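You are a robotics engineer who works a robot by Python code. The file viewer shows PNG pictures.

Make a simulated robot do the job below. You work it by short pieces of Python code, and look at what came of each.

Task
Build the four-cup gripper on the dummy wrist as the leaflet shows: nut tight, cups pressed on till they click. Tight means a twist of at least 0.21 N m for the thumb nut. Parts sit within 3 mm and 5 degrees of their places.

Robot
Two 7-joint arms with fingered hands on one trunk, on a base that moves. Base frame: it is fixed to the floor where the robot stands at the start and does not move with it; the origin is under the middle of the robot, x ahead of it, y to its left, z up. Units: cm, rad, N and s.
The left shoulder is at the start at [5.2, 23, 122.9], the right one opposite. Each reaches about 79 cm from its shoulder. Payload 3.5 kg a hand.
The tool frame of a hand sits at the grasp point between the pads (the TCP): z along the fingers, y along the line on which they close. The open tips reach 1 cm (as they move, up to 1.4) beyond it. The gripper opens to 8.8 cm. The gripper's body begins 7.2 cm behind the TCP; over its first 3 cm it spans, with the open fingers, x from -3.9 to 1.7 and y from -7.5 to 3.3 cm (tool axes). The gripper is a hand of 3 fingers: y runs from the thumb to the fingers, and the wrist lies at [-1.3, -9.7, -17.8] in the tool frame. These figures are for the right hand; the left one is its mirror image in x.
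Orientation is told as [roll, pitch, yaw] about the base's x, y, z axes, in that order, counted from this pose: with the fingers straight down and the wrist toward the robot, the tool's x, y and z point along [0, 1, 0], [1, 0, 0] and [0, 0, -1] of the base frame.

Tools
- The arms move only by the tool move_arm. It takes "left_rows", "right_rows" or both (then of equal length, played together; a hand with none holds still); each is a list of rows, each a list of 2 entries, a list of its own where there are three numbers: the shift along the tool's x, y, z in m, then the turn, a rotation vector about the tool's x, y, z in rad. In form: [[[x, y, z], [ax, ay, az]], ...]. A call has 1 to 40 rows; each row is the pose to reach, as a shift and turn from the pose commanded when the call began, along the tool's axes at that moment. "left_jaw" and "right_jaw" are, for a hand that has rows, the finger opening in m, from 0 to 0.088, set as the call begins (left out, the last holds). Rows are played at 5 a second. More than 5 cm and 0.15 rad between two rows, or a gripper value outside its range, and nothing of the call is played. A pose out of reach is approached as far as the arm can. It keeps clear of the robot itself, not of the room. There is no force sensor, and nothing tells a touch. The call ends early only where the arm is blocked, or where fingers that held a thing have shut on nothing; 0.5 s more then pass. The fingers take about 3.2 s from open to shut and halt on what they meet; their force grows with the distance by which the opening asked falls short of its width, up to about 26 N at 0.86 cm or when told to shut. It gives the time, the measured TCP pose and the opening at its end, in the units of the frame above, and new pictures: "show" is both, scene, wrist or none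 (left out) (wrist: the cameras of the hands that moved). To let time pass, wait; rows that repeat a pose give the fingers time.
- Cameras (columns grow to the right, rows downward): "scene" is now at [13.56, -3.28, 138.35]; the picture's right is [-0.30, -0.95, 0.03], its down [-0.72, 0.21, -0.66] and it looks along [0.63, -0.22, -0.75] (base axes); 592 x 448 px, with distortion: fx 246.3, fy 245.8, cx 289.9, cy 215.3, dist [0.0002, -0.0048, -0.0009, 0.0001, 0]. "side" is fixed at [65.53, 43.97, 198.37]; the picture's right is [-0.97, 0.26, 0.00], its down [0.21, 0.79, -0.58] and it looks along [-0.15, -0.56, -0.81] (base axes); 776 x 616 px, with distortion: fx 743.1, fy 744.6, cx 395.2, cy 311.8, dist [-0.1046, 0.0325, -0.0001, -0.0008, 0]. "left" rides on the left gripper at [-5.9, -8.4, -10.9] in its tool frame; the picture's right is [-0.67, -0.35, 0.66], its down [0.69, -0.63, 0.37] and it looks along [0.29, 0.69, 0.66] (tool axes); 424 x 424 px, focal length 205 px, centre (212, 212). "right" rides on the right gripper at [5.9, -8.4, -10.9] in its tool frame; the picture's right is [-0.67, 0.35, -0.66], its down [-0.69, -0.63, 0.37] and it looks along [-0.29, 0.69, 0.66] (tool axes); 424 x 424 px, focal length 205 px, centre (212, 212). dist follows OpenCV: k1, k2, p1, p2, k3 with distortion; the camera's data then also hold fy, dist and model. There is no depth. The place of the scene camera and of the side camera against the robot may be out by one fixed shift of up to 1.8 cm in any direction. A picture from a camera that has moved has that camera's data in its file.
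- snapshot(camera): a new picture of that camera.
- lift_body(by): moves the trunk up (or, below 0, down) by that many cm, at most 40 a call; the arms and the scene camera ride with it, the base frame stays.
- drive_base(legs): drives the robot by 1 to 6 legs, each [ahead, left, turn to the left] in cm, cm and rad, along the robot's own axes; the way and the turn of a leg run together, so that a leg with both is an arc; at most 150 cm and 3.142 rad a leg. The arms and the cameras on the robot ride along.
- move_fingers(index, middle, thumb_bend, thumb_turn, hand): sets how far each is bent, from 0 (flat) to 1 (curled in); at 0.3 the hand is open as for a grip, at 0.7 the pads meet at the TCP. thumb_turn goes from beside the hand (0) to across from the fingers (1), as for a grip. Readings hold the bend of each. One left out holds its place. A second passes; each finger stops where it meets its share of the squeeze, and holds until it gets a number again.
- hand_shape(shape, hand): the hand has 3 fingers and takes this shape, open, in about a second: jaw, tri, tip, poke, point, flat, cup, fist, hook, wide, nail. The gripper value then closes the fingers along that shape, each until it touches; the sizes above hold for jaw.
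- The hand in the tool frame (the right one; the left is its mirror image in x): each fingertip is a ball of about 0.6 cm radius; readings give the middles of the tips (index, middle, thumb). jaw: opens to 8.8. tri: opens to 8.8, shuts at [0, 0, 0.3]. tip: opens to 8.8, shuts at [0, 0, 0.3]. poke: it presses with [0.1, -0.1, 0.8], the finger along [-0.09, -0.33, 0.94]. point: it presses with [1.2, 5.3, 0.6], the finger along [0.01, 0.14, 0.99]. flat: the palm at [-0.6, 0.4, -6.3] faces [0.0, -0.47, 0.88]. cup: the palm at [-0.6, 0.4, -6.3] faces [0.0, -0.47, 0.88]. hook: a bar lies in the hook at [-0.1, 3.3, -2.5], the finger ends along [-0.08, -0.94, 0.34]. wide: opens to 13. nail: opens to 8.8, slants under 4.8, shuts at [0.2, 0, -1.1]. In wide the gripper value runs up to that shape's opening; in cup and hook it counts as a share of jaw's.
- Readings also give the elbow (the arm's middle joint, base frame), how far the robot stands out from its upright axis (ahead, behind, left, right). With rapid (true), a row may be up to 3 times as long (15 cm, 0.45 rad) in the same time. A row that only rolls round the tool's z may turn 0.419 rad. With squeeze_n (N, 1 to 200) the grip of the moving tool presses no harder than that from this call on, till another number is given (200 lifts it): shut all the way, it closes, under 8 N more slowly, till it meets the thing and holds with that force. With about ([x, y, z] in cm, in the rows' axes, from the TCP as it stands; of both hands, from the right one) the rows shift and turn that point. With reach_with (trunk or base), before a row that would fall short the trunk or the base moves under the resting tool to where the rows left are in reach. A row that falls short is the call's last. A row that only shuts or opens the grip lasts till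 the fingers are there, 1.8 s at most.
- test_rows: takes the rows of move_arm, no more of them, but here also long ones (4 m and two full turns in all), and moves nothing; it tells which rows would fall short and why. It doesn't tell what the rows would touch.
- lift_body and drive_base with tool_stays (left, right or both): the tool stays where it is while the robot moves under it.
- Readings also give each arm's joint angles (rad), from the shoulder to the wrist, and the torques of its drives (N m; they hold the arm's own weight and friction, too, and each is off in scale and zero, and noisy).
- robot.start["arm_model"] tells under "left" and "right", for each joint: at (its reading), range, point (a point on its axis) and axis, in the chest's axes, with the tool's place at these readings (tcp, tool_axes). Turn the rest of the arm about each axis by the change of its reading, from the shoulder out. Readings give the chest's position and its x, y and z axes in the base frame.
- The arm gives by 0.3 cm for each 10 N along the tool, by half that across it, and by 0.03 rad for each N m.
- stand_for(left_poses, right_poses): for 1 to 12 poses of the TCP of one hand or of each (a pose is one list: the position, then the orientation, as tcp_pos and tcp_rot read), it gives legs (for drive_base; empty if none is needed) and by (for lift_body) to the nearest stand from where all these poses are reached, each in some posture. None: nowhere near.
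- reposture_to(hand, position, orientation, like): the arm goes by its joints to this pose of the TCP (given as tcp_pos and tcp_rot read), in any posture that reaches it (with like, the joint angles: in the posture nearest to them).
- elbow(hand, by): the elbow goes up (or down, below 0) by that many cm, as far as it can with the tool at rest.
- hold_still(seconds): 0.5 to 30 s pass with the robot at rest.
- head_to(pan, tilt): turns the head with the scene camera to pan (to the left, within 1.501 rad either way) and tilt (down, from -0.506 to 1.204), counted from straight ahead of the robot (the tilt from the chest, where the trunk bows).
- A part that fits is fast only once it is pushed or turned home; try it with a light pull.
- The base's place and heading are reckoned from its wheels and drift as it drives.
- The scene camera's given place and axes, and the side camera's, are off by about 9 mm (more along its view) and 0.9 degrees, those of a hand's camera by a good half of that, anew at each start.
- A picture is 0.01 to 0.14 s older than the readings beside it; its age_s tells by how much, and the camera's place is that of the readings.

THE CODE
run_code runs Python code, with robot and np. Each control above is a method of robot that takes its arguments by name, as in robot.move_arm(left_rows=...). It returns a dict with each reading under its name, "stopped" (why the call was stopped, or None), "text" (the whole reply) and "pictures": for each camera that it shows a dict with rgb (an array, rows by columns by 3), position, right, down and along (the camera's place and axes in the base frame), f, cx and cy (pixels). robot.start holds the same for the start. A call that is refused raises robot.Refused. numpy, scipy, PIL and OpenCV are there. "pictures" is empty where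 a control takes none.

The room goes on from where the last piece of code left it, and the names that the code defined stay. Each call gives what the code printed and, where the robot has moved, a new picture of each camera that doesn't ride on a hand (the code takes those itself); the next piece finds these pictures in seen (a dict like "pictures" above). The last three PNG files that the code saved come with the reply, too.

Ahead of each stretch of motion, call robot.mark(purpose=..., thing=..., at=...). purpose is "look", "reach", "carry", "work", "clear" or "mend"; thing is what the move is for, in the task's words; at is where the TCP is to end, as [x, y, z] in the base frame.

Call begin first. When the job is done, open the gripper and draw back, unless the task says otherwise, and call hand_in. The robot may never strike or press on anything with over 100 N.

Request:
begin()

```text
The code runs in /workdir/runs/start0.
clock: 0.0
left_tcp_pos: [46.42, -6.02, 113.03]
left_tcp_rot: [-0.001, -0.001, 0.0]
left_opening: 8.76
left_shape: jaw
left_bend: [0.3, 0.3, 0.3, 0.97]
left_fingertips: [[-0.54, 4.87, 0.18], [0.9, 4.98, 0.28], [0.01, -4.96, 0.08]]
left_joint angles: [2.384, 0.517, -1.871, 1.73, 1.943, -1.243, 2.046]
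left_joint torques: [13.96, 5.55, 3.08, -2.49, -0.41, 0.0, -0.06]
left_elbow: [27.96, 20.47, 142.39]
right_tcp_pos: [29.15, -39.04, 121.47]
right_tcp_rot: [0.0, 0.001, 0.001]
right_opening: 8.77
right_shape: jaw
right_bend: [0.3, 0.3, 0.3, 0.97]
right_fingertips: [[0.53, 4.81, 0.21], [-0.9, 5.04, 0.33], [0.05, -5.0, 0.07]]
right_joint angles: [2.161, 0.082, 1.436, 2.365, 0.49, 2.522, 0.178]
right_joint torques: [9.11, 2.81, -3.31, -3.29, 0.13, 0.28, 0.02]
right_elbow: [31.28, -14.64, 135.46]
trunk travel left (down, up): [-27.6, 17.9]
robot x, y, heading: [0.21, 0.08, -0.001]
stands out: [52.8, 25.5, 29.3, 45.4]
chest position: [-0.04, -0.11, 120.04]
chest axes: [[0.9961, 0.0001, -0.0886], [0.0, 1.0, 0.0007], [0.0886, -0.0007, 0.9961]]
head pan, tilt: [-0.309, 0.763]
at 0 s; pictures: scene, side
```

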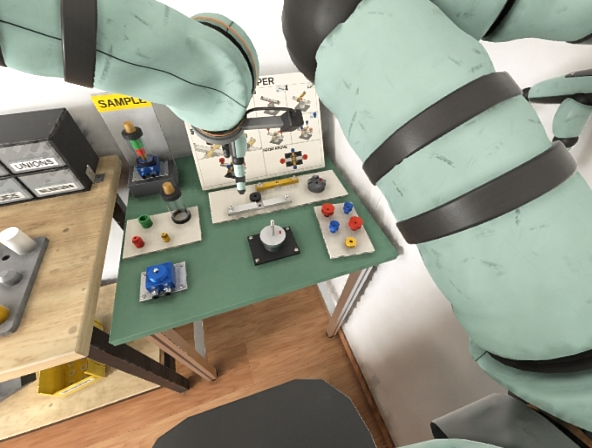

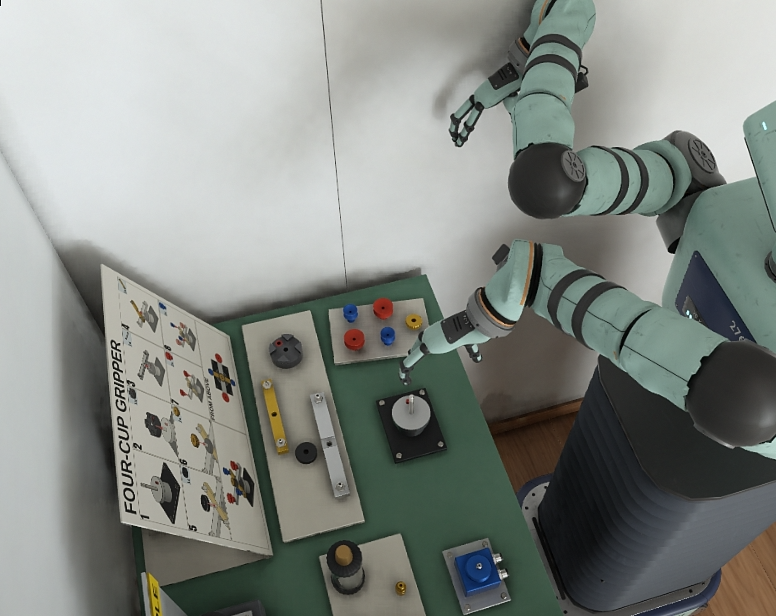

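```python
from PIL import Image
import cv2
print(robot.start.keys())
def save(p,name,scale=1,crop=None):
    im=Image.fromarray(p['rgb'] if isinstance(p,dict) else p)
    if crop: im=im.crop(crop)
    if scale!=1: im=im.resize((int(im.width*scale),int(im.height*scale)),Image.LANCZOS)
    im.save(name)
P={}
for c in ['scene','side','left','right']:
    r=robot.snapshot(camera=c)
    P[c]=r['pictures'][c]
    print(c,{k:v for k,v in P[c].items() if k!='rgb'})
save(P['left'],'a.png',2)
save(P['side'],'b.png',3,(90,250,460,570))
save(P['scene'],'c.png',4,(170,60,410,290))
print(robot.start['arm_model'])
```

```text
dict_keys(['stopped', 'text', 'clock', 'left_tcp_pos', 'left_tcp_rot', 'left_opening', 'left_shape', 'left_bend', 'left_fingertips', 'left_joint angles', 'left_joint torques', 'left_elbow', 'right_tcp_pos', 'right_tcp_rot', 'right_opening', 'right_shape', 'right_bend', 'right_fingertips', 'right_joint angles', 'right_joint torques', 'right_elbow', 'trunk travel left (down, up)', 'robot x, y, heading', 'stands out', 'chest position', 'chest axes', 'head pan, tilt', 'pictures', 'arm_model'])
scene {'position': array([ 13.56,  -3.28, 138.35]), 'right': array([-0.3025, -0.9528,  0.0262]), 'down': array([-0.7193,  0.2102, -0.6622]), 'along': array([ 0.6254, -0.2192, -0.7489]), 'f': 246.3, 'cx': 289.9, 'cy': 215.3, 'fy': 245.8, 'dist': array([ 0.0002, -0.0048, -0.0009,  0.0001,  0.    ]), 'model': 'radial', 'age_s': 0.021}
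side {'position': array([ 65.53,  43.97, 198.37]), 'right': array([-0.966 ,  0.2587,  0.    ]), 'down': array([ 0.2104,  0.7858, -0.5816]), 'along': array([-0.1505, -0.5618, -0.8134]), 'f': 743.1, 'cx': 395.2, 'cy': 311.8, 'fy': 744.6, 'dist': array([-1.046e-01,  3.250e-02, -1.000e-04, -8.000e-04,  0.000e+00]), 'model': 'radial', 'age_s': 0.086}
left {'position': array([ 38.03, -11.99, 124.01]), 'right': array([-0.3491, -0.6703, -0.6549]), 'down': array([-0.6305,  0.685 , -0.365 ]), 'along': array([ 0.6932,  0.2856, -0.6618]), 'f': 205.4, 'cx': 212.0, 'cy': 212.0, 'age_s': 0.042}
right {'position': array([ 20.75, -33.28, 132.34]), 'right': array([ 0.3498, -0.6692,  0.6557]), 'down': array([-0.6283, -0.6867, -0.3656]), 'along': array([ 0.6949, -0.284 , -0.6606]), 'f': 205.4, 'cx': 212.0, 'cy': 212.0, 'age_s': 0.03}
{'left': {'at': [2.38447, 0.51662, -1.87099, 1.72962, 1.94238, -1.24337, 2.04553], 'range': [[-1.15192, 2.96706], [-0.40143, 2.56563], [-2.56563, 2.56563], [0.03491, 2.51327], [-2.86234, 2.86234], [-2.86234, 2.86234], [-3.00197, 3.00197]], 'point': [[3.68, 17.39, 0.09], [5.04, 23.11, 3.37], [11.08, 23.08, 10.09], [26.21, 20.46, 24.82], [30.53, 12.15, 22.77], [35.32, -4.65, 14.23], [39.02, -4.65, 10.16]], 'axis': [[0.0007, -0.9556, -0.2948], [-0.7285, -0.2024, 0.6544], [-0.6688, 0.004, -0.7434], [0.6522, 0.483, -0.5842], [-0.2464, 0.864, 0.4391], [-0.9067, 0.3952, -0.1474], [-0.6718, 0.0005, 0.7407]], 'slides': [False, False, False, False, False, False, False], 'tcp': [46.59, -5.93, -2.59], 'tool_axes': [[-0.0004, 1.0, -0.0011], [0.9959, 0.0005, 0.0908], [0.0908, -0.0011, -0.9959]]}, 'right': {'at': [2.16089, 0.08255, 1.4371, 2.3644, 0.49026, 2.52148, 0.1789], 'range': [[-1.15192, 2.96706], [-0.40143, 2.56563], [-2.56563, 2.56563], [0.03491, 2.51327], [-2.86234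, 2.86234], [-2.86234, 2.86234], [-3.00197, 3.00197]], 'point': [[3.68, -17.21, 0.11], [5.32, -23.03, 3.08], [12.64, -19.72, 7.21], [30.01, -14.46, 18.31], [27.24, -23.36, 20.55], [17.4, -40.12, 21.12], [21.1, -40.13, 17.04]], 'axis': [[-0.0008, -0.9551, 0.2962], [0.5585, -0.2462, -0.7921], [0.8101, 0.367, 0.4572], [0.5773, -0.3635, -0.7312], [-0.5058, -0.8621, 0.0292], [0.4494, -0.8528, -0.2661], [0.6715, -0.0015, -0.741]], 'slides': [False, False, False, False, False, False, False], 'tcp': [28.66, -38.88, 4.28], 'tool_axes': [[0.0008, 1.0, -0.0013], [0.9959, -0.0007, 0.0903], [0.0903, -0.0013, -0.9959]]}}
at 0 s; pictures: a.png, b.png, c.png
```

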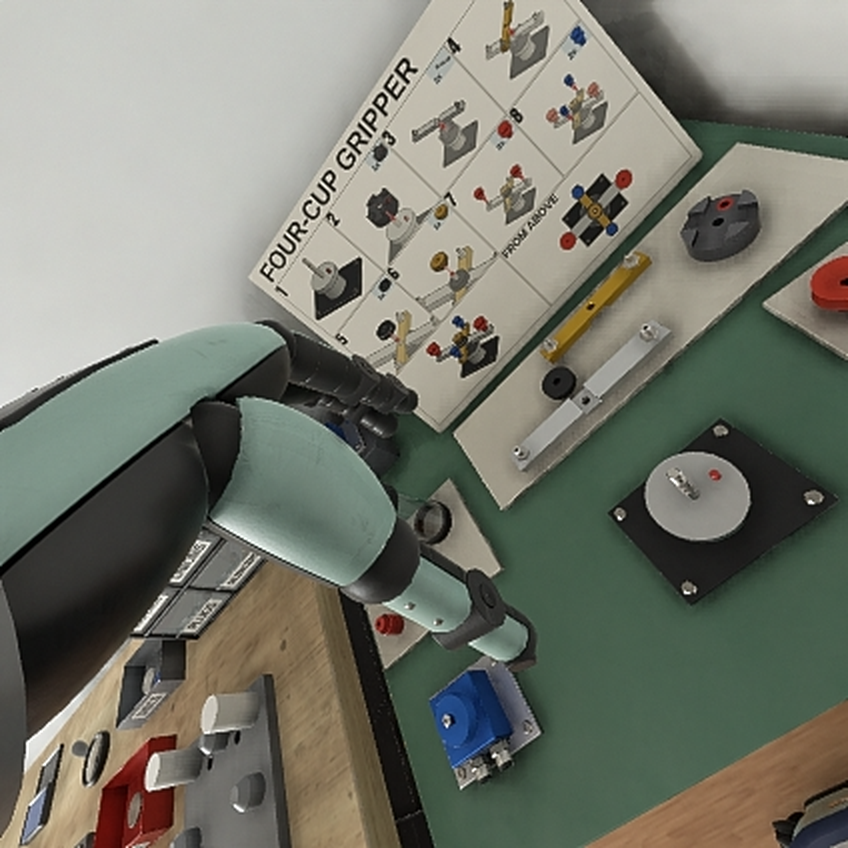

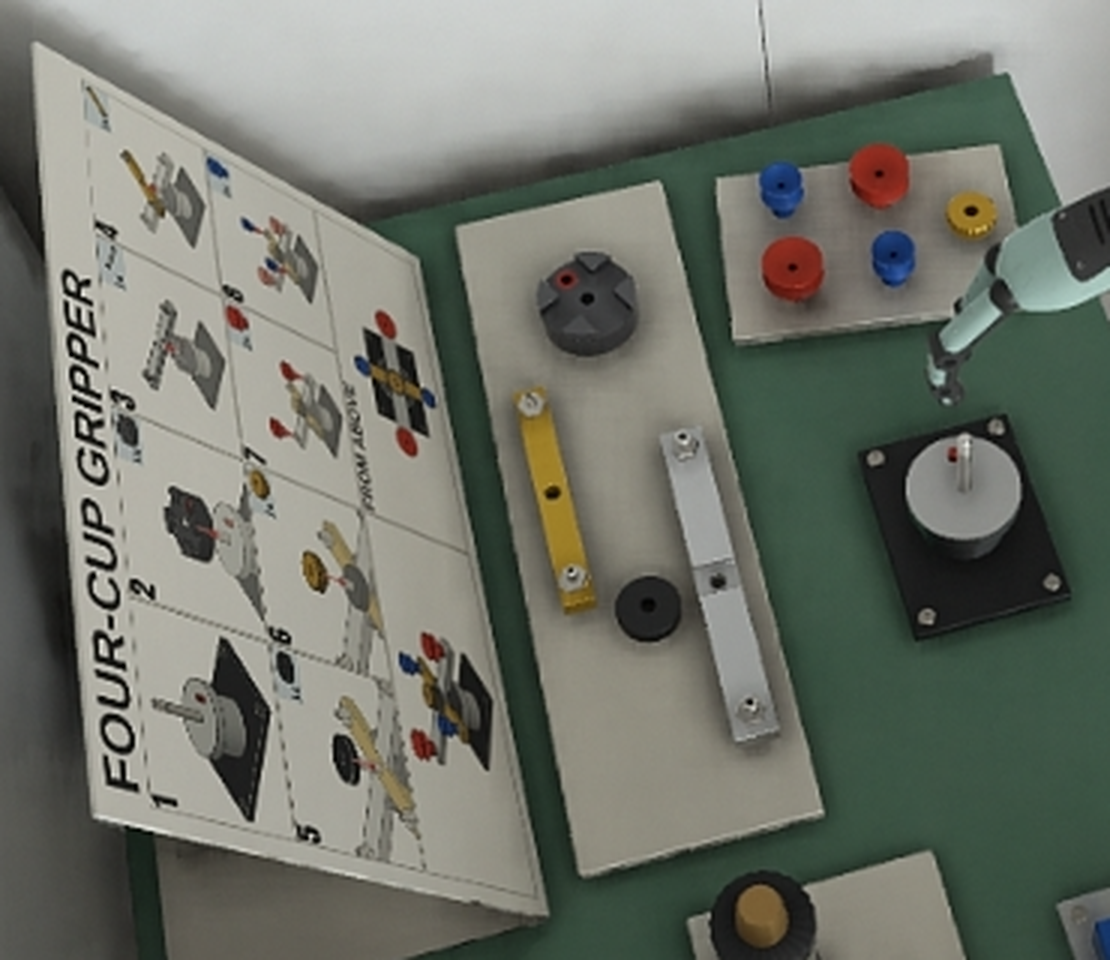

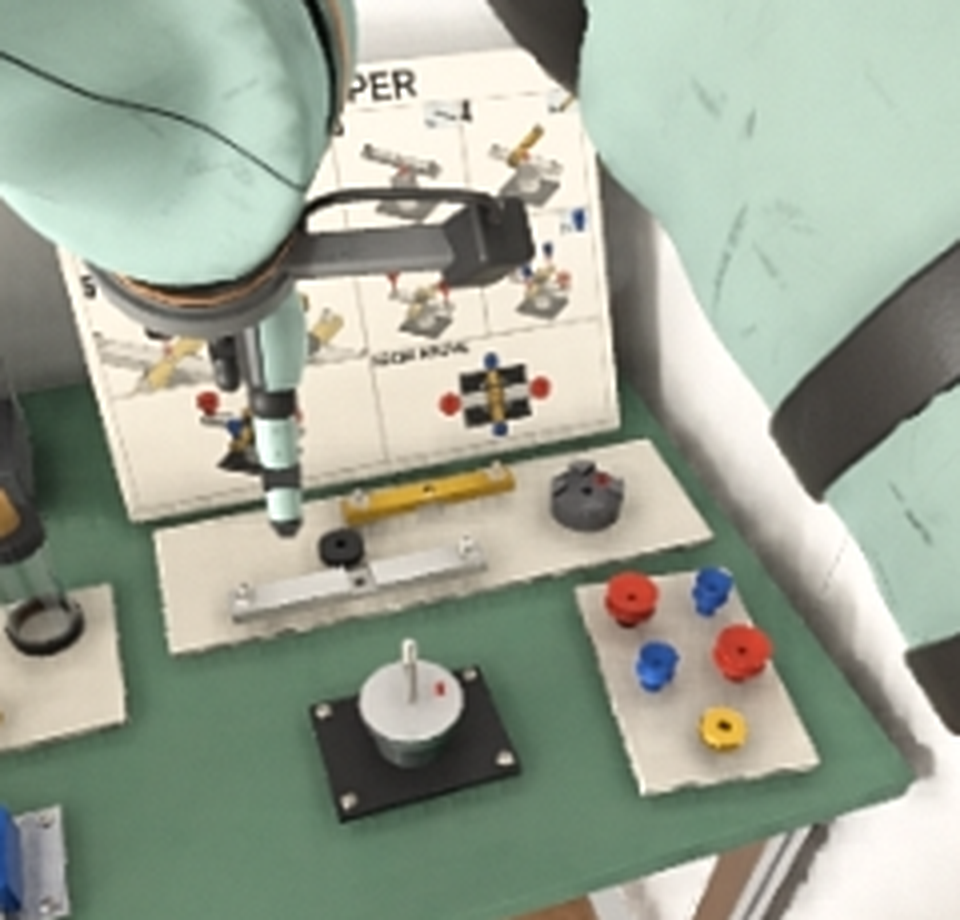

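```python
def snap(c,n=4):
    ims=[]
    for i in range(n):
        r=robot.snapshot(camera=c); p=r['pictures'][c]; ims.append(p['rgb'].astype(float))
    p=dict(p); p['rgb']=np.clip(np.mean(ims,0)+.5,0,255).astype(np.uint8)
    global last
    last=r
    return p
for c in ['scene','side','left','right']:
    P[c]=snap(c,8)
print(last['clock'])
def rect(p,quad,w,h):
    M=cv2.getPerspectiveTransform(np.float32(quad),np.float32([[0,0],[w,0],[w,h],[0,h]]))
    return cv2.warpPerspective(p['rgb'],M,(w,h),flags=cv2.INTER_LANCZOS4)
save(rect(P['side'],[(121,523),(101.5,263.5),(229,336),(272,555)],1200,1000),'a.png')
save(rect(P['left'],[(124,139),(252,-55),(351,76),(221,216)],1200,1000),'b.png')
save(P['right'],'c.png',2)
```

```text
Traceback (most recent call last):
  File "code2", line 12, in <module>
    print(last['clock'])
          ~~~~^^^^^^^^^
KeyError: 'clock'
at 0 s; pictures: none, as the robot has not moved
```

```python
print(last.keys(), last['text'])
def rect(p,quad,w,h):
    M=cv2.getPerspectiveTransform(np.float32(quad),np.float32([[0,0],[w,0],[w,h],[0,h]]))
    return cv2.warpPerspective(p['rgb'],M,(w,h),flags=cv2.INTER_LANCZOS4)
save(rect(P['side'],[(121,523),(101.5,263.5),(229,336),(272,555)],1200,1000),'a.png')
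save(rect(P['left'],[(124,139),(252,-55),(351,76),(221,216)],1200,1000),'b.png')
save(P['right'],'c.png',2)
```

```text
dict_keys(['stopped', 'text', 'taken', 'pictures']) taken
at 0 s; pictures: a.png, b.png, c.png
```

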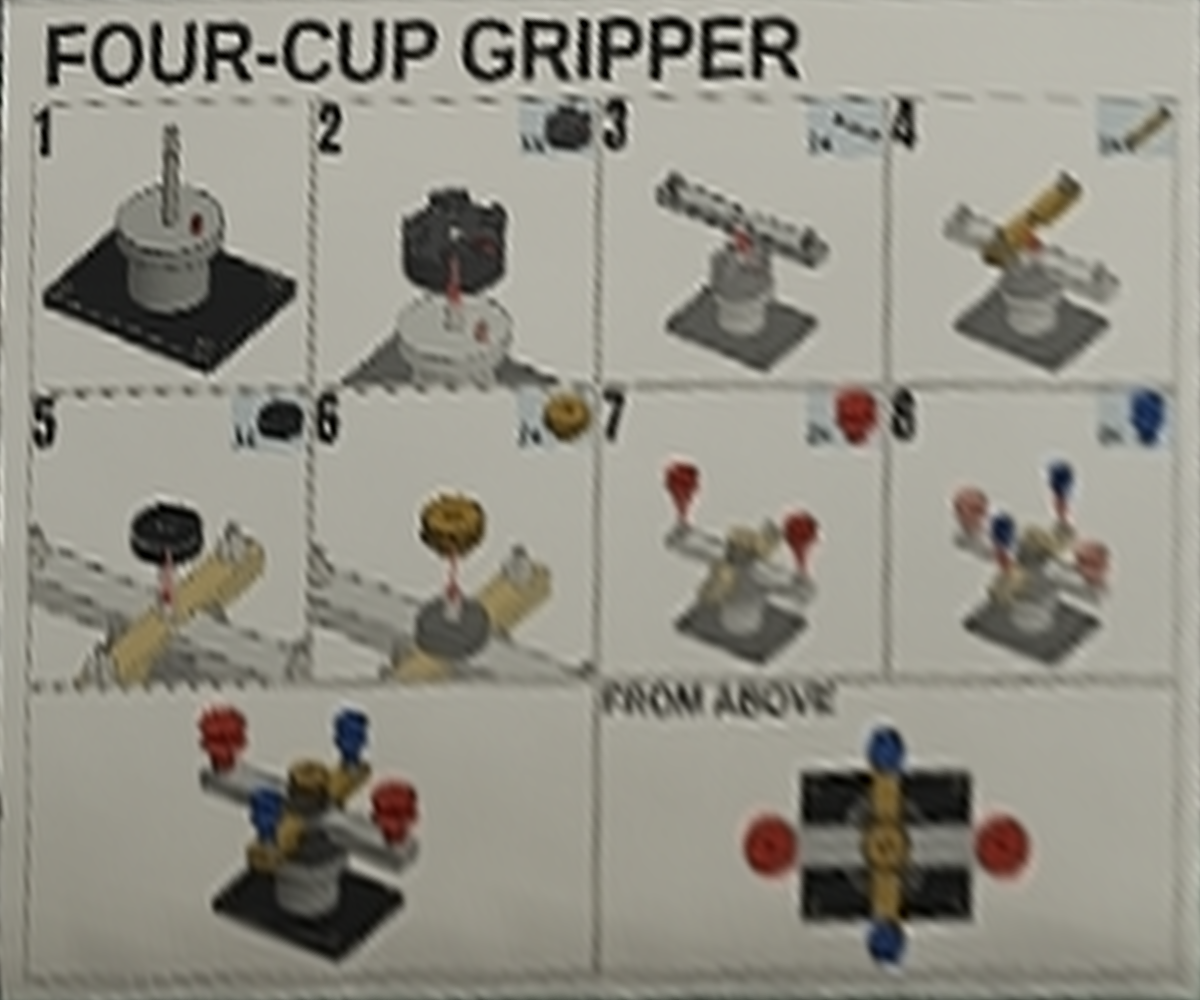

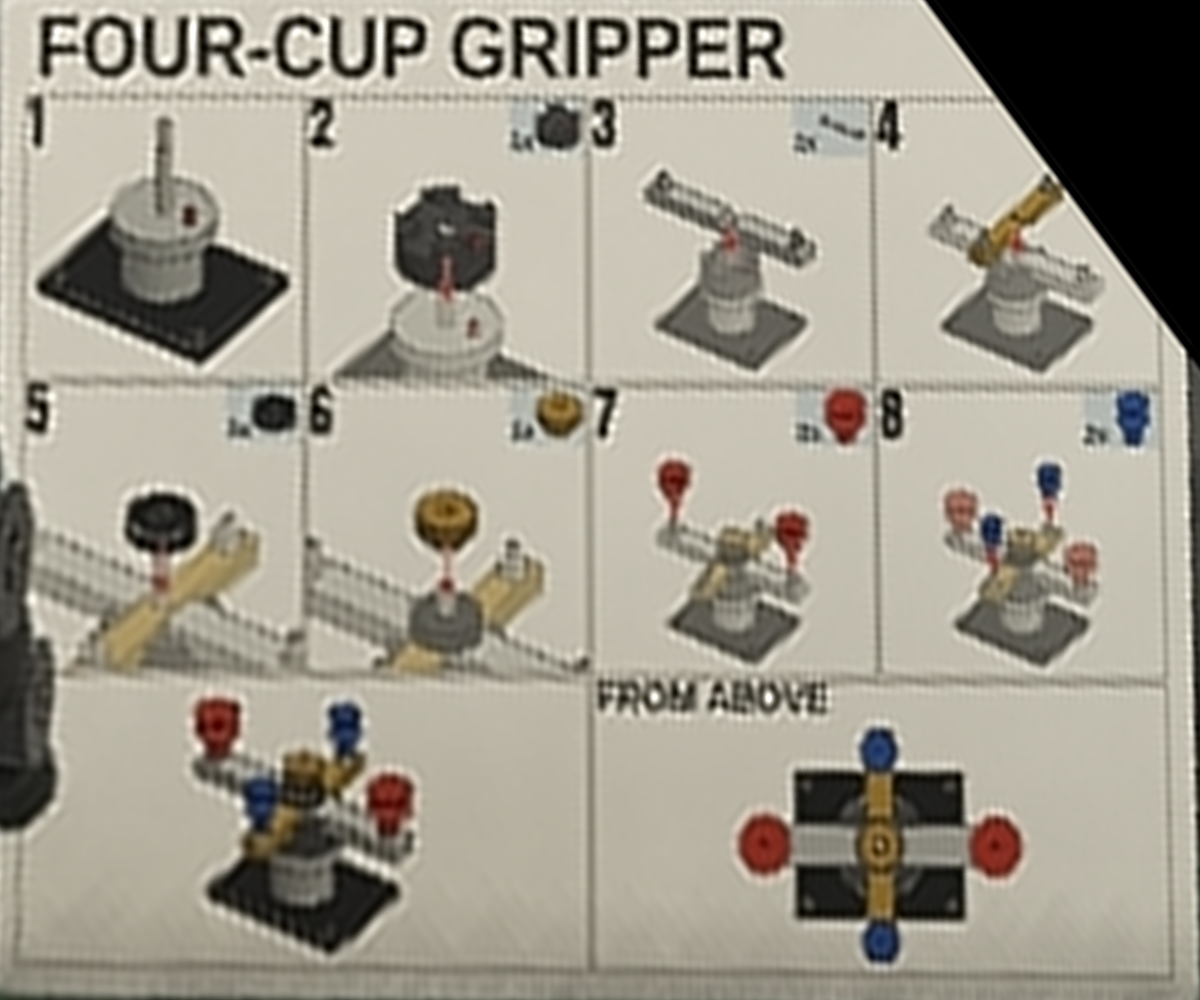

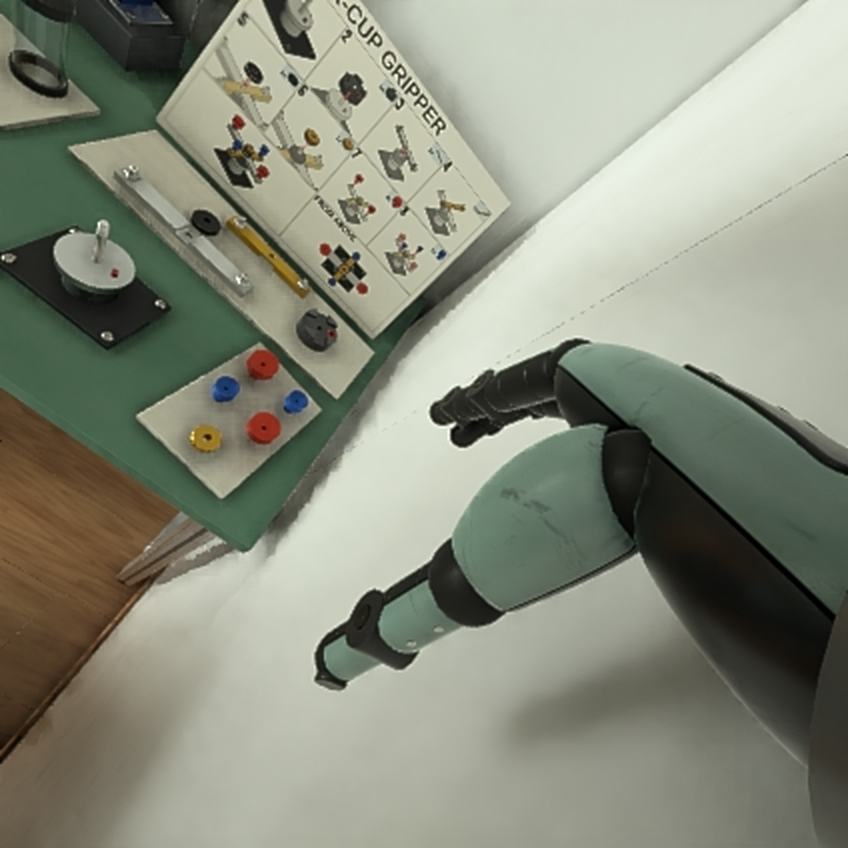

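```python
from PIL import ImageDraw
def zoom(p,box,s=8,pts=None,step=10,gamma=1.0):
    rgb=p['rgb'] if isinstance(p,dict) else p
    if gamma!=1: rgb=(255*(rgb/255.)**gamma).astype(np.uint8)
    x0,y0,x1,y1=[int(v) for v in box]
    im=Image.fromarray(rgb).crop((x0,y0,x1,y1)).resize((int((x1-x0)*s),int((y1-y0)*s)),Image.BICUBIC)
    d=ImageDraw.Draw(im)
    for x in range((x0//step+1)*step,x1,step):
        X=(x-x0+.5)*s; d.line([(X,0),(X,8)],fill=(255,0,255)); d.text((X+2,8),str(x),fill=(255,0,255))
        for y in range((y0//step+1)*step,y1,step):
            Y=(y-y0+.5)*s; d.point([(X,Y),(X+1,Y),(X,Y+1),(X-1,Y),(X,Y-1)],fill=(255,0,255))
    for y in range((y0//step+1)*step,y1,step):
        Y=(y-y0+.5)*s; d.line([(0,Y),(8,Y)],fill=(255,0,255)); d.text((10,Y-5),str(y),fill=(255,0,255))
    if pts is not None:
        for q in pts:
            X=(q[0]-x0+.5)*s;Y=(q[1]-y0+.5)*s
            d.ellipse([X-1,Y-1,X+1,Y+1],fill=(0,255,255))
    return im
zoom(P['side'],(320,290,460,470),7).save('a.png')
zoom(P['side'],(235,305,375,550),6).save('b.png')
zoom(P['left'],(220,60,424,310),5).save('c.png')
```

```text
at 0 s; pictures: a.png, b.png, c.png
```

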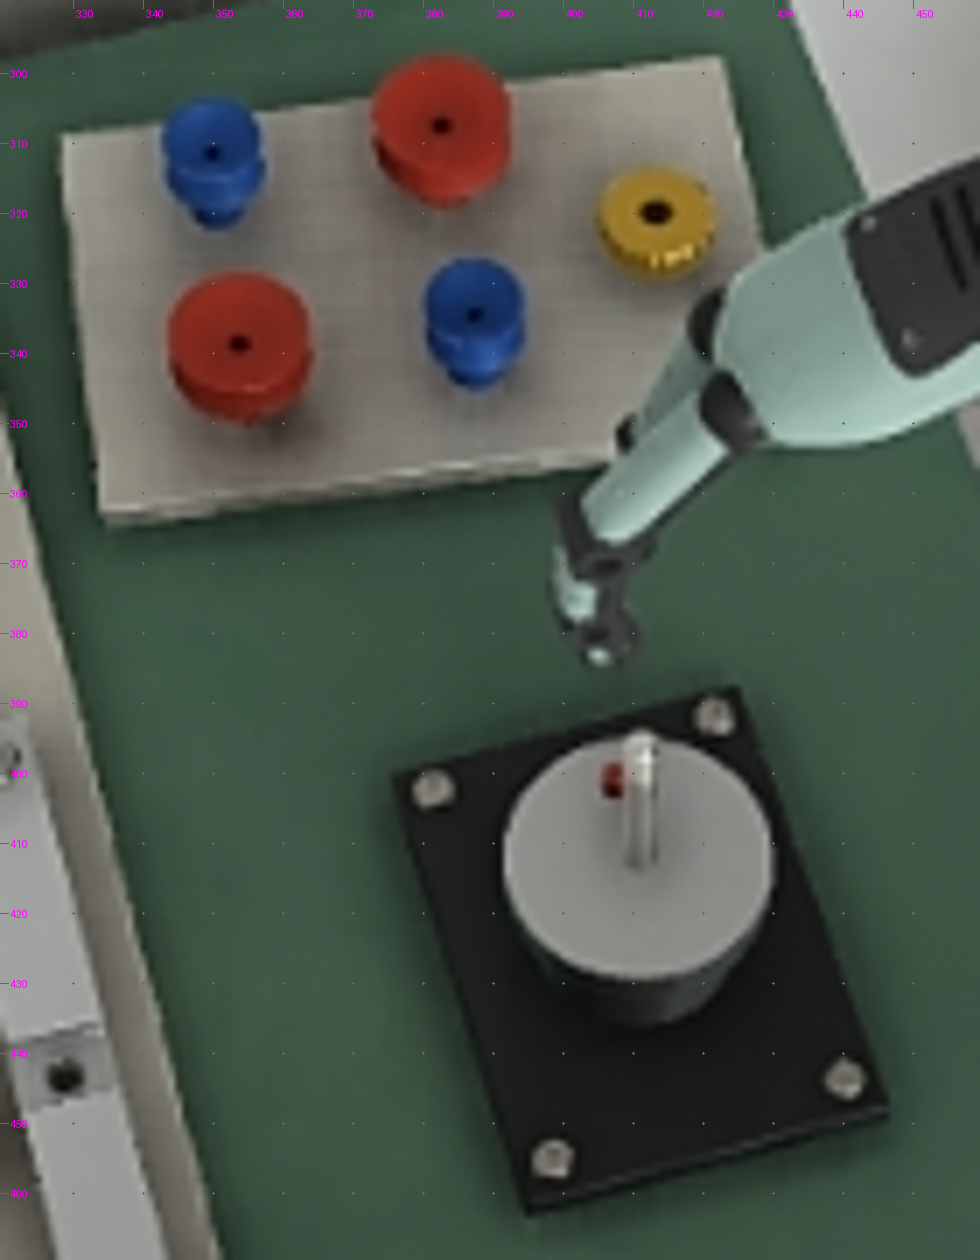

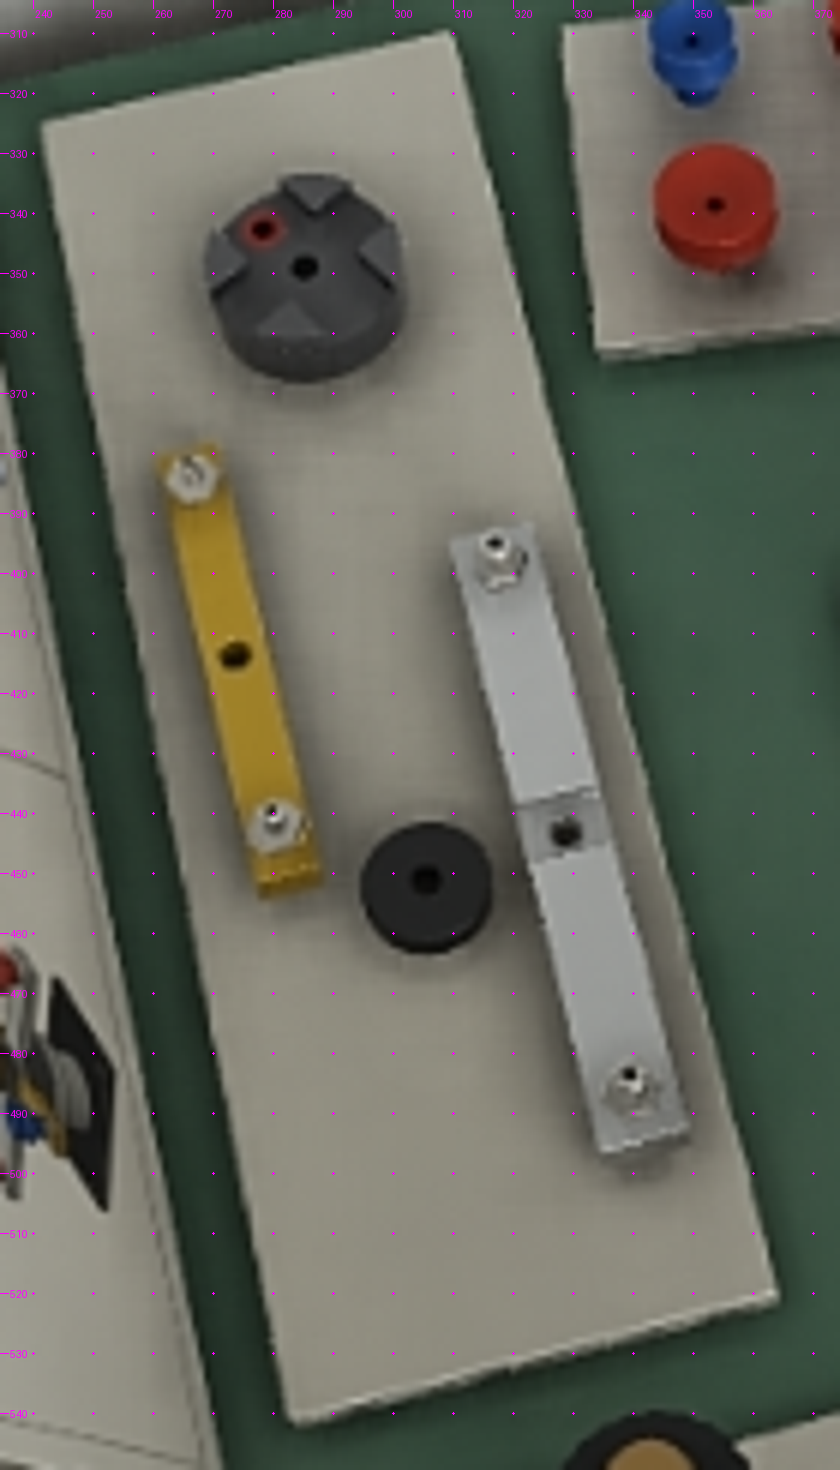

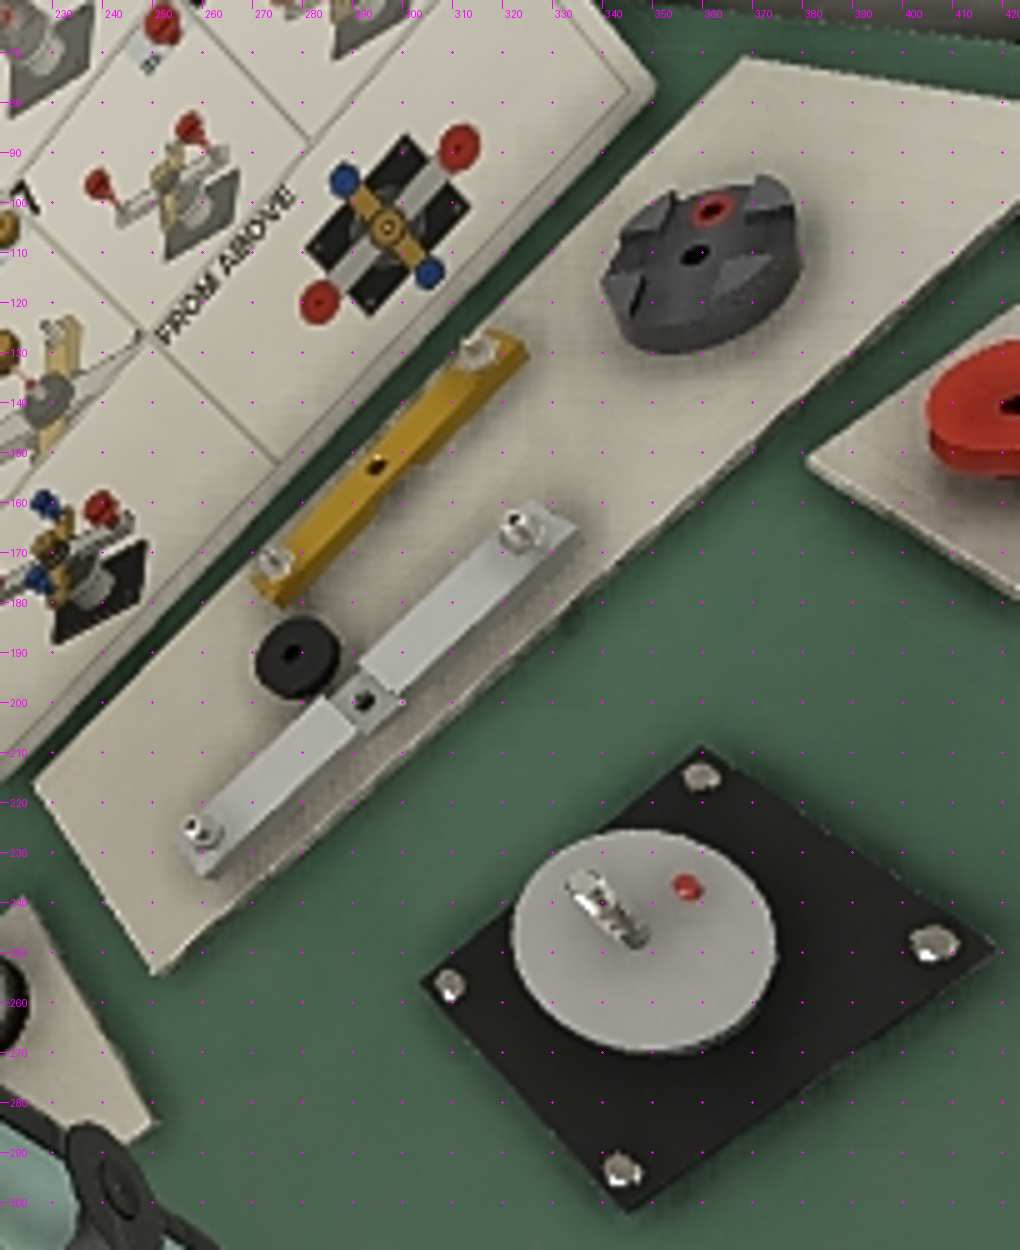

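```python
zoom(P['scene'],(200,160,400,275),7).save('a.png')
zoom(P['right'],(0,55,200,280),6).save('b.png')
```

```text
at 0 s; pictures: a.png, b.png
```

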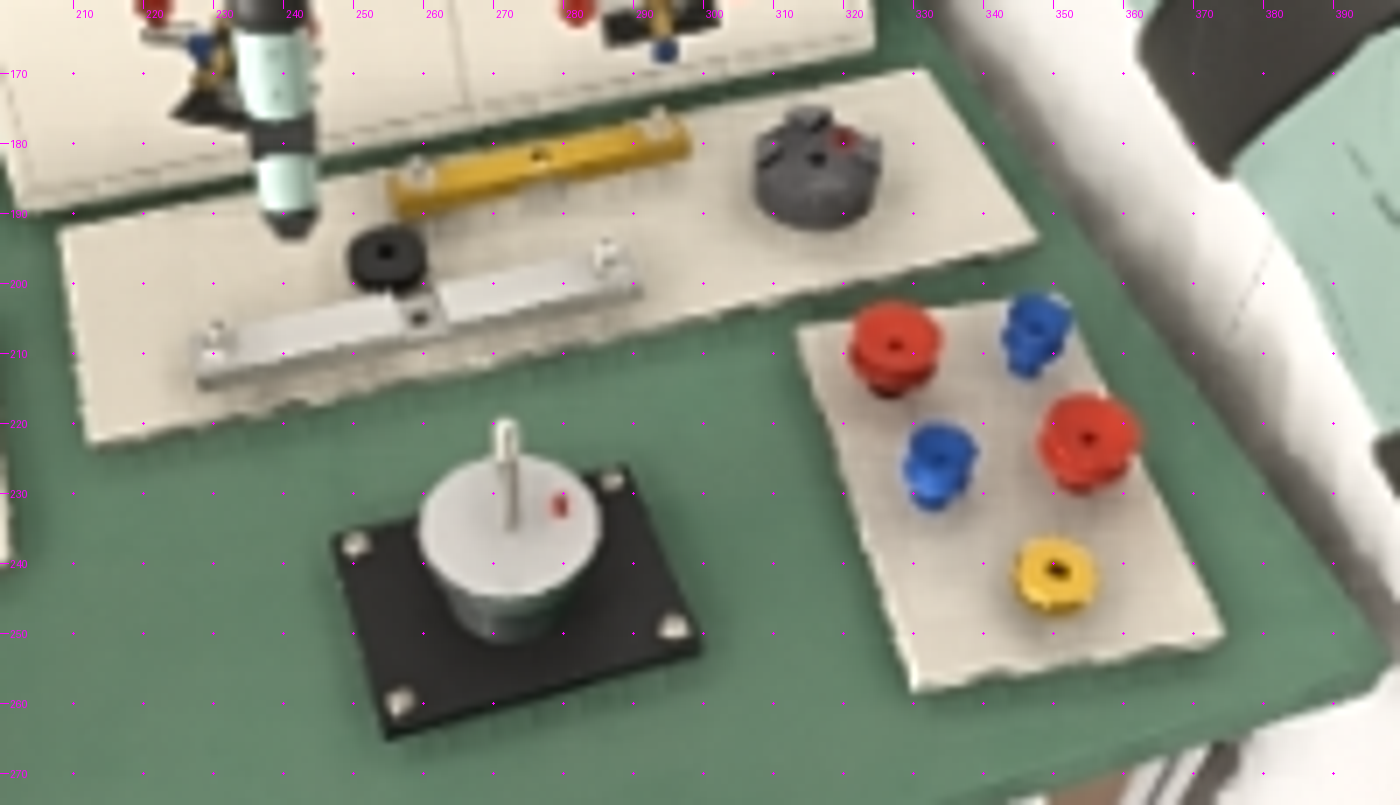

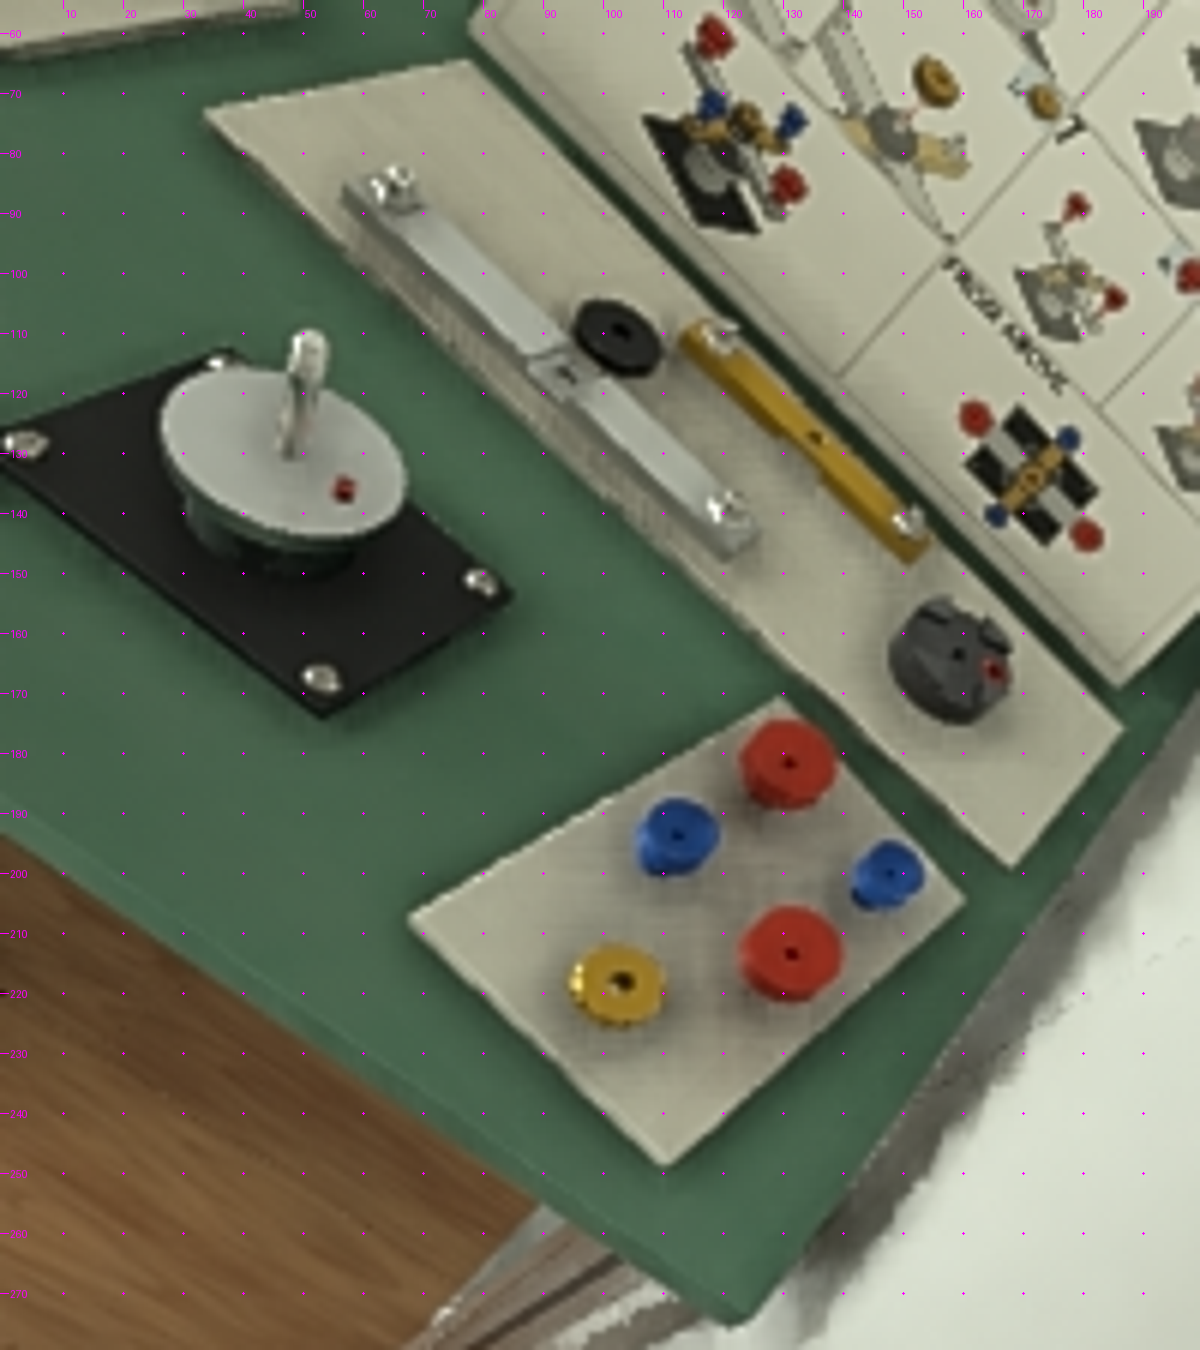

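```python
from scipy.spatial.transform import Rotation as Rot
from scipy.optimize import least_squares
np.set_printoptions(precision=3,suppress=True,linewidth=150)
R0=np.array([[0,1,0],[1,0,0],[0,0,-1.]]).T
def rpy2R(r): return Rot.from_euler('xyz',r).as_matrix()@R0
def R2rpy(R): return Rot.from_matrix(R@R0.T).as_euler('xyz')
CAL={c:np.zeros(6) for c in ['scene','side','left','right']}
def campose(p,cal=None):
    cal=CAL[p['cam']] if cal is None else cal
    R=np.array([p['right'],p['down'],p['along']]).T
    u,s,vt=np.linalg.svd(R);R=u@vt
    return np.array(p['position'])+R@cal[:3], R@Rot.from_rotvec(cal[3:]).as_matrix()
def proj(p,X,cal=None):
    C,R=campose(p,cal); Y=(np.atleast_2d(X)-C)@R
    x=Y[:,0]/Y[:,2];y=Y[:,1]/Y[:,2]
    if 'dist' in p:
        k1,k2,p1,p2,k3=p['dist'];r2=x*x+y*y;k=1+k1*r2+k2*r2**2+k3*r2**3
        x,y=x*k+2*p1*x*y+p2*(r2+2*x*x),y*k+p1*(r2+2*y*y)+2*p2*x*y
    o=np.c_[p['f']*x+p['cx'],p.get('fy',p['f'])*y+p['cy']]
    return o[0] if np.ndim(X)==1 else o
def ray(p,uv):
    C,R=campose(p)
    K=np.array([[p['f'],0,p['cx']],[0,p.get('fy',p['f']),p['cy']],[0,0,1]])
    q=cv2.undistortPoints(np.array([[uv]],float),K,np.array(p.get('dist',np.zeros(5)),float))[0,0]
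    d=R@np.r_[q,1];return C,d/np.linalg.norm(d)
def atz(p,uv,z):
    C,d=ray(p,uv);return C+d*(z-C[2])/d[2]
V={}
for c in P: P[c]['cam']=c; V[c+'0']=P[c]
OBS=[]
def add(view,x0,y0,s,d,sig=0.4):
    for k,(X,Y) in d.items(): OBS.append((view,k,np.array([x0+X/s-.5,y0+Y/s-.5]),sig))
add('side0',320,290,7,dict(B2=(213,152),R2=(441,125),R1=(239,343),B1=(474,314),nut=(656,212),t2b=(61,134),t2c=(721,56),t2a=(102,513),s1=(432,790),s2=(714,716),s3=(844,1078),s4=(552,1158),pin=(613,780),tip=(641,742),fl=(638,857)))
add('side0',235,305,6,dict(hub=(304,267),hubr=(262,229),yh=(234,655),yA=(192,468),yB=(273,811),sA=(495,543),sh=(566,833),sB=(629,1073),wa=(427,879),t1a=(41,124),t1b=(452,30),t1c=(779,1295),t1d=(291,1420)))
add('left0',220,60,5,dict(hub=(694,255),hubr=(712,209),yh=(376,466),yA=(472,343),yB=(270,556),sA=(514,520),sh=(364,701),sB=(191,828),wa=(291,653),t1a=(744,57),t1d=(34,787),t1c=(156,974),t2a=(806,460),R1=(1014,405),s1=(701,776),s2=(934,943),s3=(622,1170),s4=(450,985),pin=(686,886),tip=(578,880),fl=(644,940)))
add('scene0',200,160,7,dict(hub=(817,158),hubr=(843,138),yh=(541,154),yA=(659,117),yB=(418,163),sA=(606,248),sh=(420,317),sB=(217,329),wa=(386,252),t1d=(58,231),t1a=(924,67),t1b=(1039,237),t1c=(88,443),t2a=(797,329),t2c=(1224,632),t2d=(914,690),R1=(895,345),B2=(1037,328),B1=(939,458),R2=(1088,438),nut=(1058,570),s4=(356,544),s1=(611,480),s2=(673,627),s3=(400,701),pin=(560,505),tip=(506,425),fl=(510,526)))
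add('right0',0,55,6,dict(hub=(958,654),hubr=(994,671),yh=(815,437),sh=(567,374),sB=(396,172),sA=(729,497),wa=(620,331),t1c=(204,113),t1d=(467,60),t1a=(1124,729),t1b=(1011,868),t2a=(780,697),t2b=(965,900),t2c=(665,1165),t2d=(408,918),R1=(789,763),B1=(677,835),B2=(889,873),R2=(791,954),nut=(622,982),s3=(25,443),s1=(480,581),s2=(321,678),pin=(344,489),tip=(310,342),fl=(284,452)))
def tri(obs):
    A=np.zeros((3,3));b=np.zeros(3)
    for v,uv in obs:
        C,d=ray(V[v] if isinstance(v,str) else v,uv);M=np.eye(3)-np.outer(d,d);A+=M;b+=M@C
    return np.linalg.solve(A,b)
KN=[] # (view, X known, uv, sig)
LEVEL=[['t1a','t1b','t1c','t1d','t2a','t2b','t2c','t2d'],['s1','s2','s3','s4'],['sA','sB'],['yA','yB'],['R1','R2'],['B1','B2'],['hub','hubr']]
PT={}
def BA(verbose=True):
    names=sorted({o[1] for o in OBS if sum(q[1]==o[1] for q in OBS)>1}); ix={n:i for i,n in enumerate(names)}
    cams=list(CAL)
    X0=np.array([tri([(o[0],o[2]) for o in OBS if o[1]==n]) for n in names])
    byv={}
    for o in OBS:
        if o[1] in ix: byv.setdefault(o[0],[]).append(o)
    def f(x):
        cal={c:x[6*i:6*i+6] for i,c in enumerate(cams)};X=x[6*len(cams):].reshape(-1,3);r=[]
        for v,os_ in byv.items():
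            e=(proj(V[v],X[[ix[o[1]] for o in os_]],cal[V[v]['cam']])-np.array([o[2] for o in os_]))/np.array([o[3] for o in os_])[:,None]
            r.append(e.ravel())
        for v,Xk,uv,s in KN: r.append((proj(V[v],Xk,cal[V[v]['cam']])-uv)/s)
        for c in cams:
            h=c in('left','right'); r.append(cal[c][:3]/(0.35 if h else 0.9)); r.append(cal[c][3:]/(0.006 if h else 0.012))
        for g in LEVEL:
            z=np.array([X[ix[n],2] for n in g if n in ix]); r.append((z-z.mean())/0.04)
        return np.concatenate(r)
    s=least_squares(f,np.r_[np.concatenate([CAL[c] for c in cams]),X0.ravel()],loss='soft_l1',f_scale=2)
    for i,c in enumerate(cams): CAL[c]=s.x[6*i:6*i+6]
    X=s.x[6*len(cams):].reshape(-1,3)
    sd=np.sqrt(np.diag(np.linalg.inv(s.jac.T@s.jac)))
    for n in names: PT[n]=X[ix[n]]
    if verbose:
        for i,c in enumerate(cams): print(c,CAL[c],sd[6*i:6*i+6])
        for n in names: print(n,PT[n],sd[6*len(cams)+3*ix[n]:][:3],[(o[0],round(float(np.linalg.norm(proj(V[o[0]],PT[n])-o[2])),1)) for o in OBS if o[1]==n])
    return s
s=BA()
def tips(r,h):
    return np.array(r[h+'_tcp_pos'])+np.array(r[h+'_fingertips'])@rpy2R(r[h+'_tcp_rot']).T
T=np.r_[tips(robot.start,'left'),tips(robot.start,'right')]
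zoom(P['left'],(140,150,290,350),6,proj(P['left'],T)).save('a.png')
zoom(P['right'],(140,150,290,360),6,proj(P['right'],T)).save('b.png')
zoom(P['side'],(380,100,520,400),4,proj(P['side'],T)).save('c.png')
```

```text
scene [ 1.556  0.12  -1.479 -0.003 -0.009 -0.008] [0.372 0.375 0.333 0.004 0.005 0.004]
side [ 0.205 -0.522  0.466  0.004 -0.006 -0.002] [0.588 0.598 0.835 0.004 0.005 0.004]
left [-0.005  0.536  0.382 -0.004 -0.008  0.009] [0.26  0.316 0.305 0.004 0.004 0.004]
right [ 0.454 -0.147  0.06  -0.009  0.002  0.005] [0.337 0.295 0.268 0.005 0.004 0.004]
B1 [ 48.123 -29.027  88.299] [0.349 0.338 0.508] [('side0', 0.0), ('scene0', 0.1), ('right0', 0.1)]
B2 [ 53.437 -35.687  88.3  ] [0.381 0.374 0.509] [('side0', 0.1), ('scene0', 0.1), ('right0', 0.1)]
R1 [ 54.118 -29.689  88.266] [0.375 0.348 0.509] [('side0', 0.1), ('left0', 0.2), ('scene0', 0.0), ('right0', 0.2)]
R2 [ 47.479 -35.05   88.265] [0.352 0.364 0.509] [('side0', 0.0), ('scene0', 0.1), ('right0', 0.1)]
fl [ 48.321 -12.2    89.77 ] [0.339 0.311 0.49 ] [('side0', 0.6), ('left0', 1.0), ('scene0', 0.3), ('right0', 0.5)]
hub [ 66.328 -30.993  87.713] [0.449 0.372 0.52 ] [('side0', 0.1), ('left0', 0.1), ('scene0', 0.2), ('right0', 0.1)]
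hubr [ 67.306 -32.682  87.707] [0.457 0.381 0.52 ] [('side0', 0.1), ('left0', 0.0), ('scene0', 0.1), ('right0', 0.1)]
nut [ 42.618 -31.529  87.407] [0.332 0.346 0.523] [('side0', 0.2), ('scene0', 0.1), ('right0', 0.2)]
pin [ 48.549 -14.078  90.217] [0.338 0.308 0.485] [('side0', 0.1), ('left0', 0.1), ('scene0', 0.1), ('right0', 0.2)]
s1 [ 52.232 -17.179  86.044] [0.362 0.318 0.515] [('side0', 0.1), ('left0', 0.2), ('scene0', 0.1), ('right0', 0.1)]
s2 [ 44.981 -17.398  86.039] [0.33  0.309 0.515] [('side0', 0.1), ('left0', 0.1), ('scene0', 0.1), ('right0', 0.2)]
s3 [44.674 -7.143 86.046] [0.33  0.317 0.514] [('side0', 0.2), ('left0', 0.2), ('scene0', 0.2), ('right0', 0.1)]
s4 [51.913 -6.923 86.049] [0.361 0.326 0.515] [('side0', 0.1), ('left0', 0.1), ('scene0', 0.0)]
sA [ 62.628 -19.958  88.446] [0.418 0.336 0.505] [('side0', 0.4), ('left0', 0.2), ('scene0', 0.3), ('right0', 1.0)]
sB [62.34  -3.459 88.453] [0.416 0.348 0.505] [('side0', 0.5), ('left0', 0.1), ('scene0', 0.4), ('right0', 0.5)]
sh [ 62.567 -11.749  86.459] [0.419 0.335 0.525] [('side0', 0.4), ('left0', 0.1), ('scene0', 0.1), ('right0', 0.5)]
t1a [ 73.366 -39.656  85.743] [0.513 0.435 0.532] [('side0', 0.3), ('left0', 0.1), ('scene0', 0.1), ('right0', 0.2)]
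t1b [ 60.407 -39.817  85.754] [0.428 0.413 0.532] [('side0', 0.3), ('scene0', 0.5), ('right0', 0.1)]
t1c [59.921  2.289 85.733] [0.408 0.365 0.529] [('side0', 0.5), ('left0', 0.3), ('scene0', 0.3), ('right0', 0.3)]
t1d [72.798  2.469 85.738] [0.491 0.387 0.532] [('side0', 0.1), ('left0', 0.4), ('scene0', 0.1), ('right0', 0.3)]
t2a [ 58.365 -27.166  85.738] [0.399 0.35  0.531] [('side0', 0.3), ('left0', 0.3), ('scene0', 0.5), ('right0', 0.1)]
t2b [ 57.008 -39.14   85.749] [0.408 0.405 0.531] [('side0', 0.2), ('right0', 0.3)]
t2c [ 39.181 -37.106  85.744] [0.329 0.374 0.532] [('side0', 0.1), ('scene0', 0.4), ('right0', 0.4)]
t2d [ 40.374 -25.191  85.729] [0.319 0.322 0.531] [('scene0', 0.8), ('right0', 0.4)]
tip [ 48.505 -12.163  95.287] [0.333 0.305 0.446] [('side0', 0.4), ('left0', 0.7), ('scene0', 0.3), ('right0', 0.6)]
wa [ 66.514 -11.13   86.816] [0.443 0.343 0.525] [('side0', 0.1), ('left0', 0.3), ('scene0', 0.1), ('right0', 0.1)]
yA [ 70.601 -24.793  88.171] [0.473 0.363 0.516] [('side0', 0.2), ('left0', 0.2), ('scene0', 0.3)]
yB [ 70.185 -13.476  88.183] [0.465 0.348 0.516] [('side0', 0.1), ('left0', 0.1), ('scene0', 0.1)]
yh [ 70.474 -19.108  87.146] [0.471 0.352 0.527] [('side0', 0.2), ('left0', 0.1), ('scene0', 0.3), ('right0', 0.1)]
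at 0 s; pictures: a.png, b.png, c.png
```

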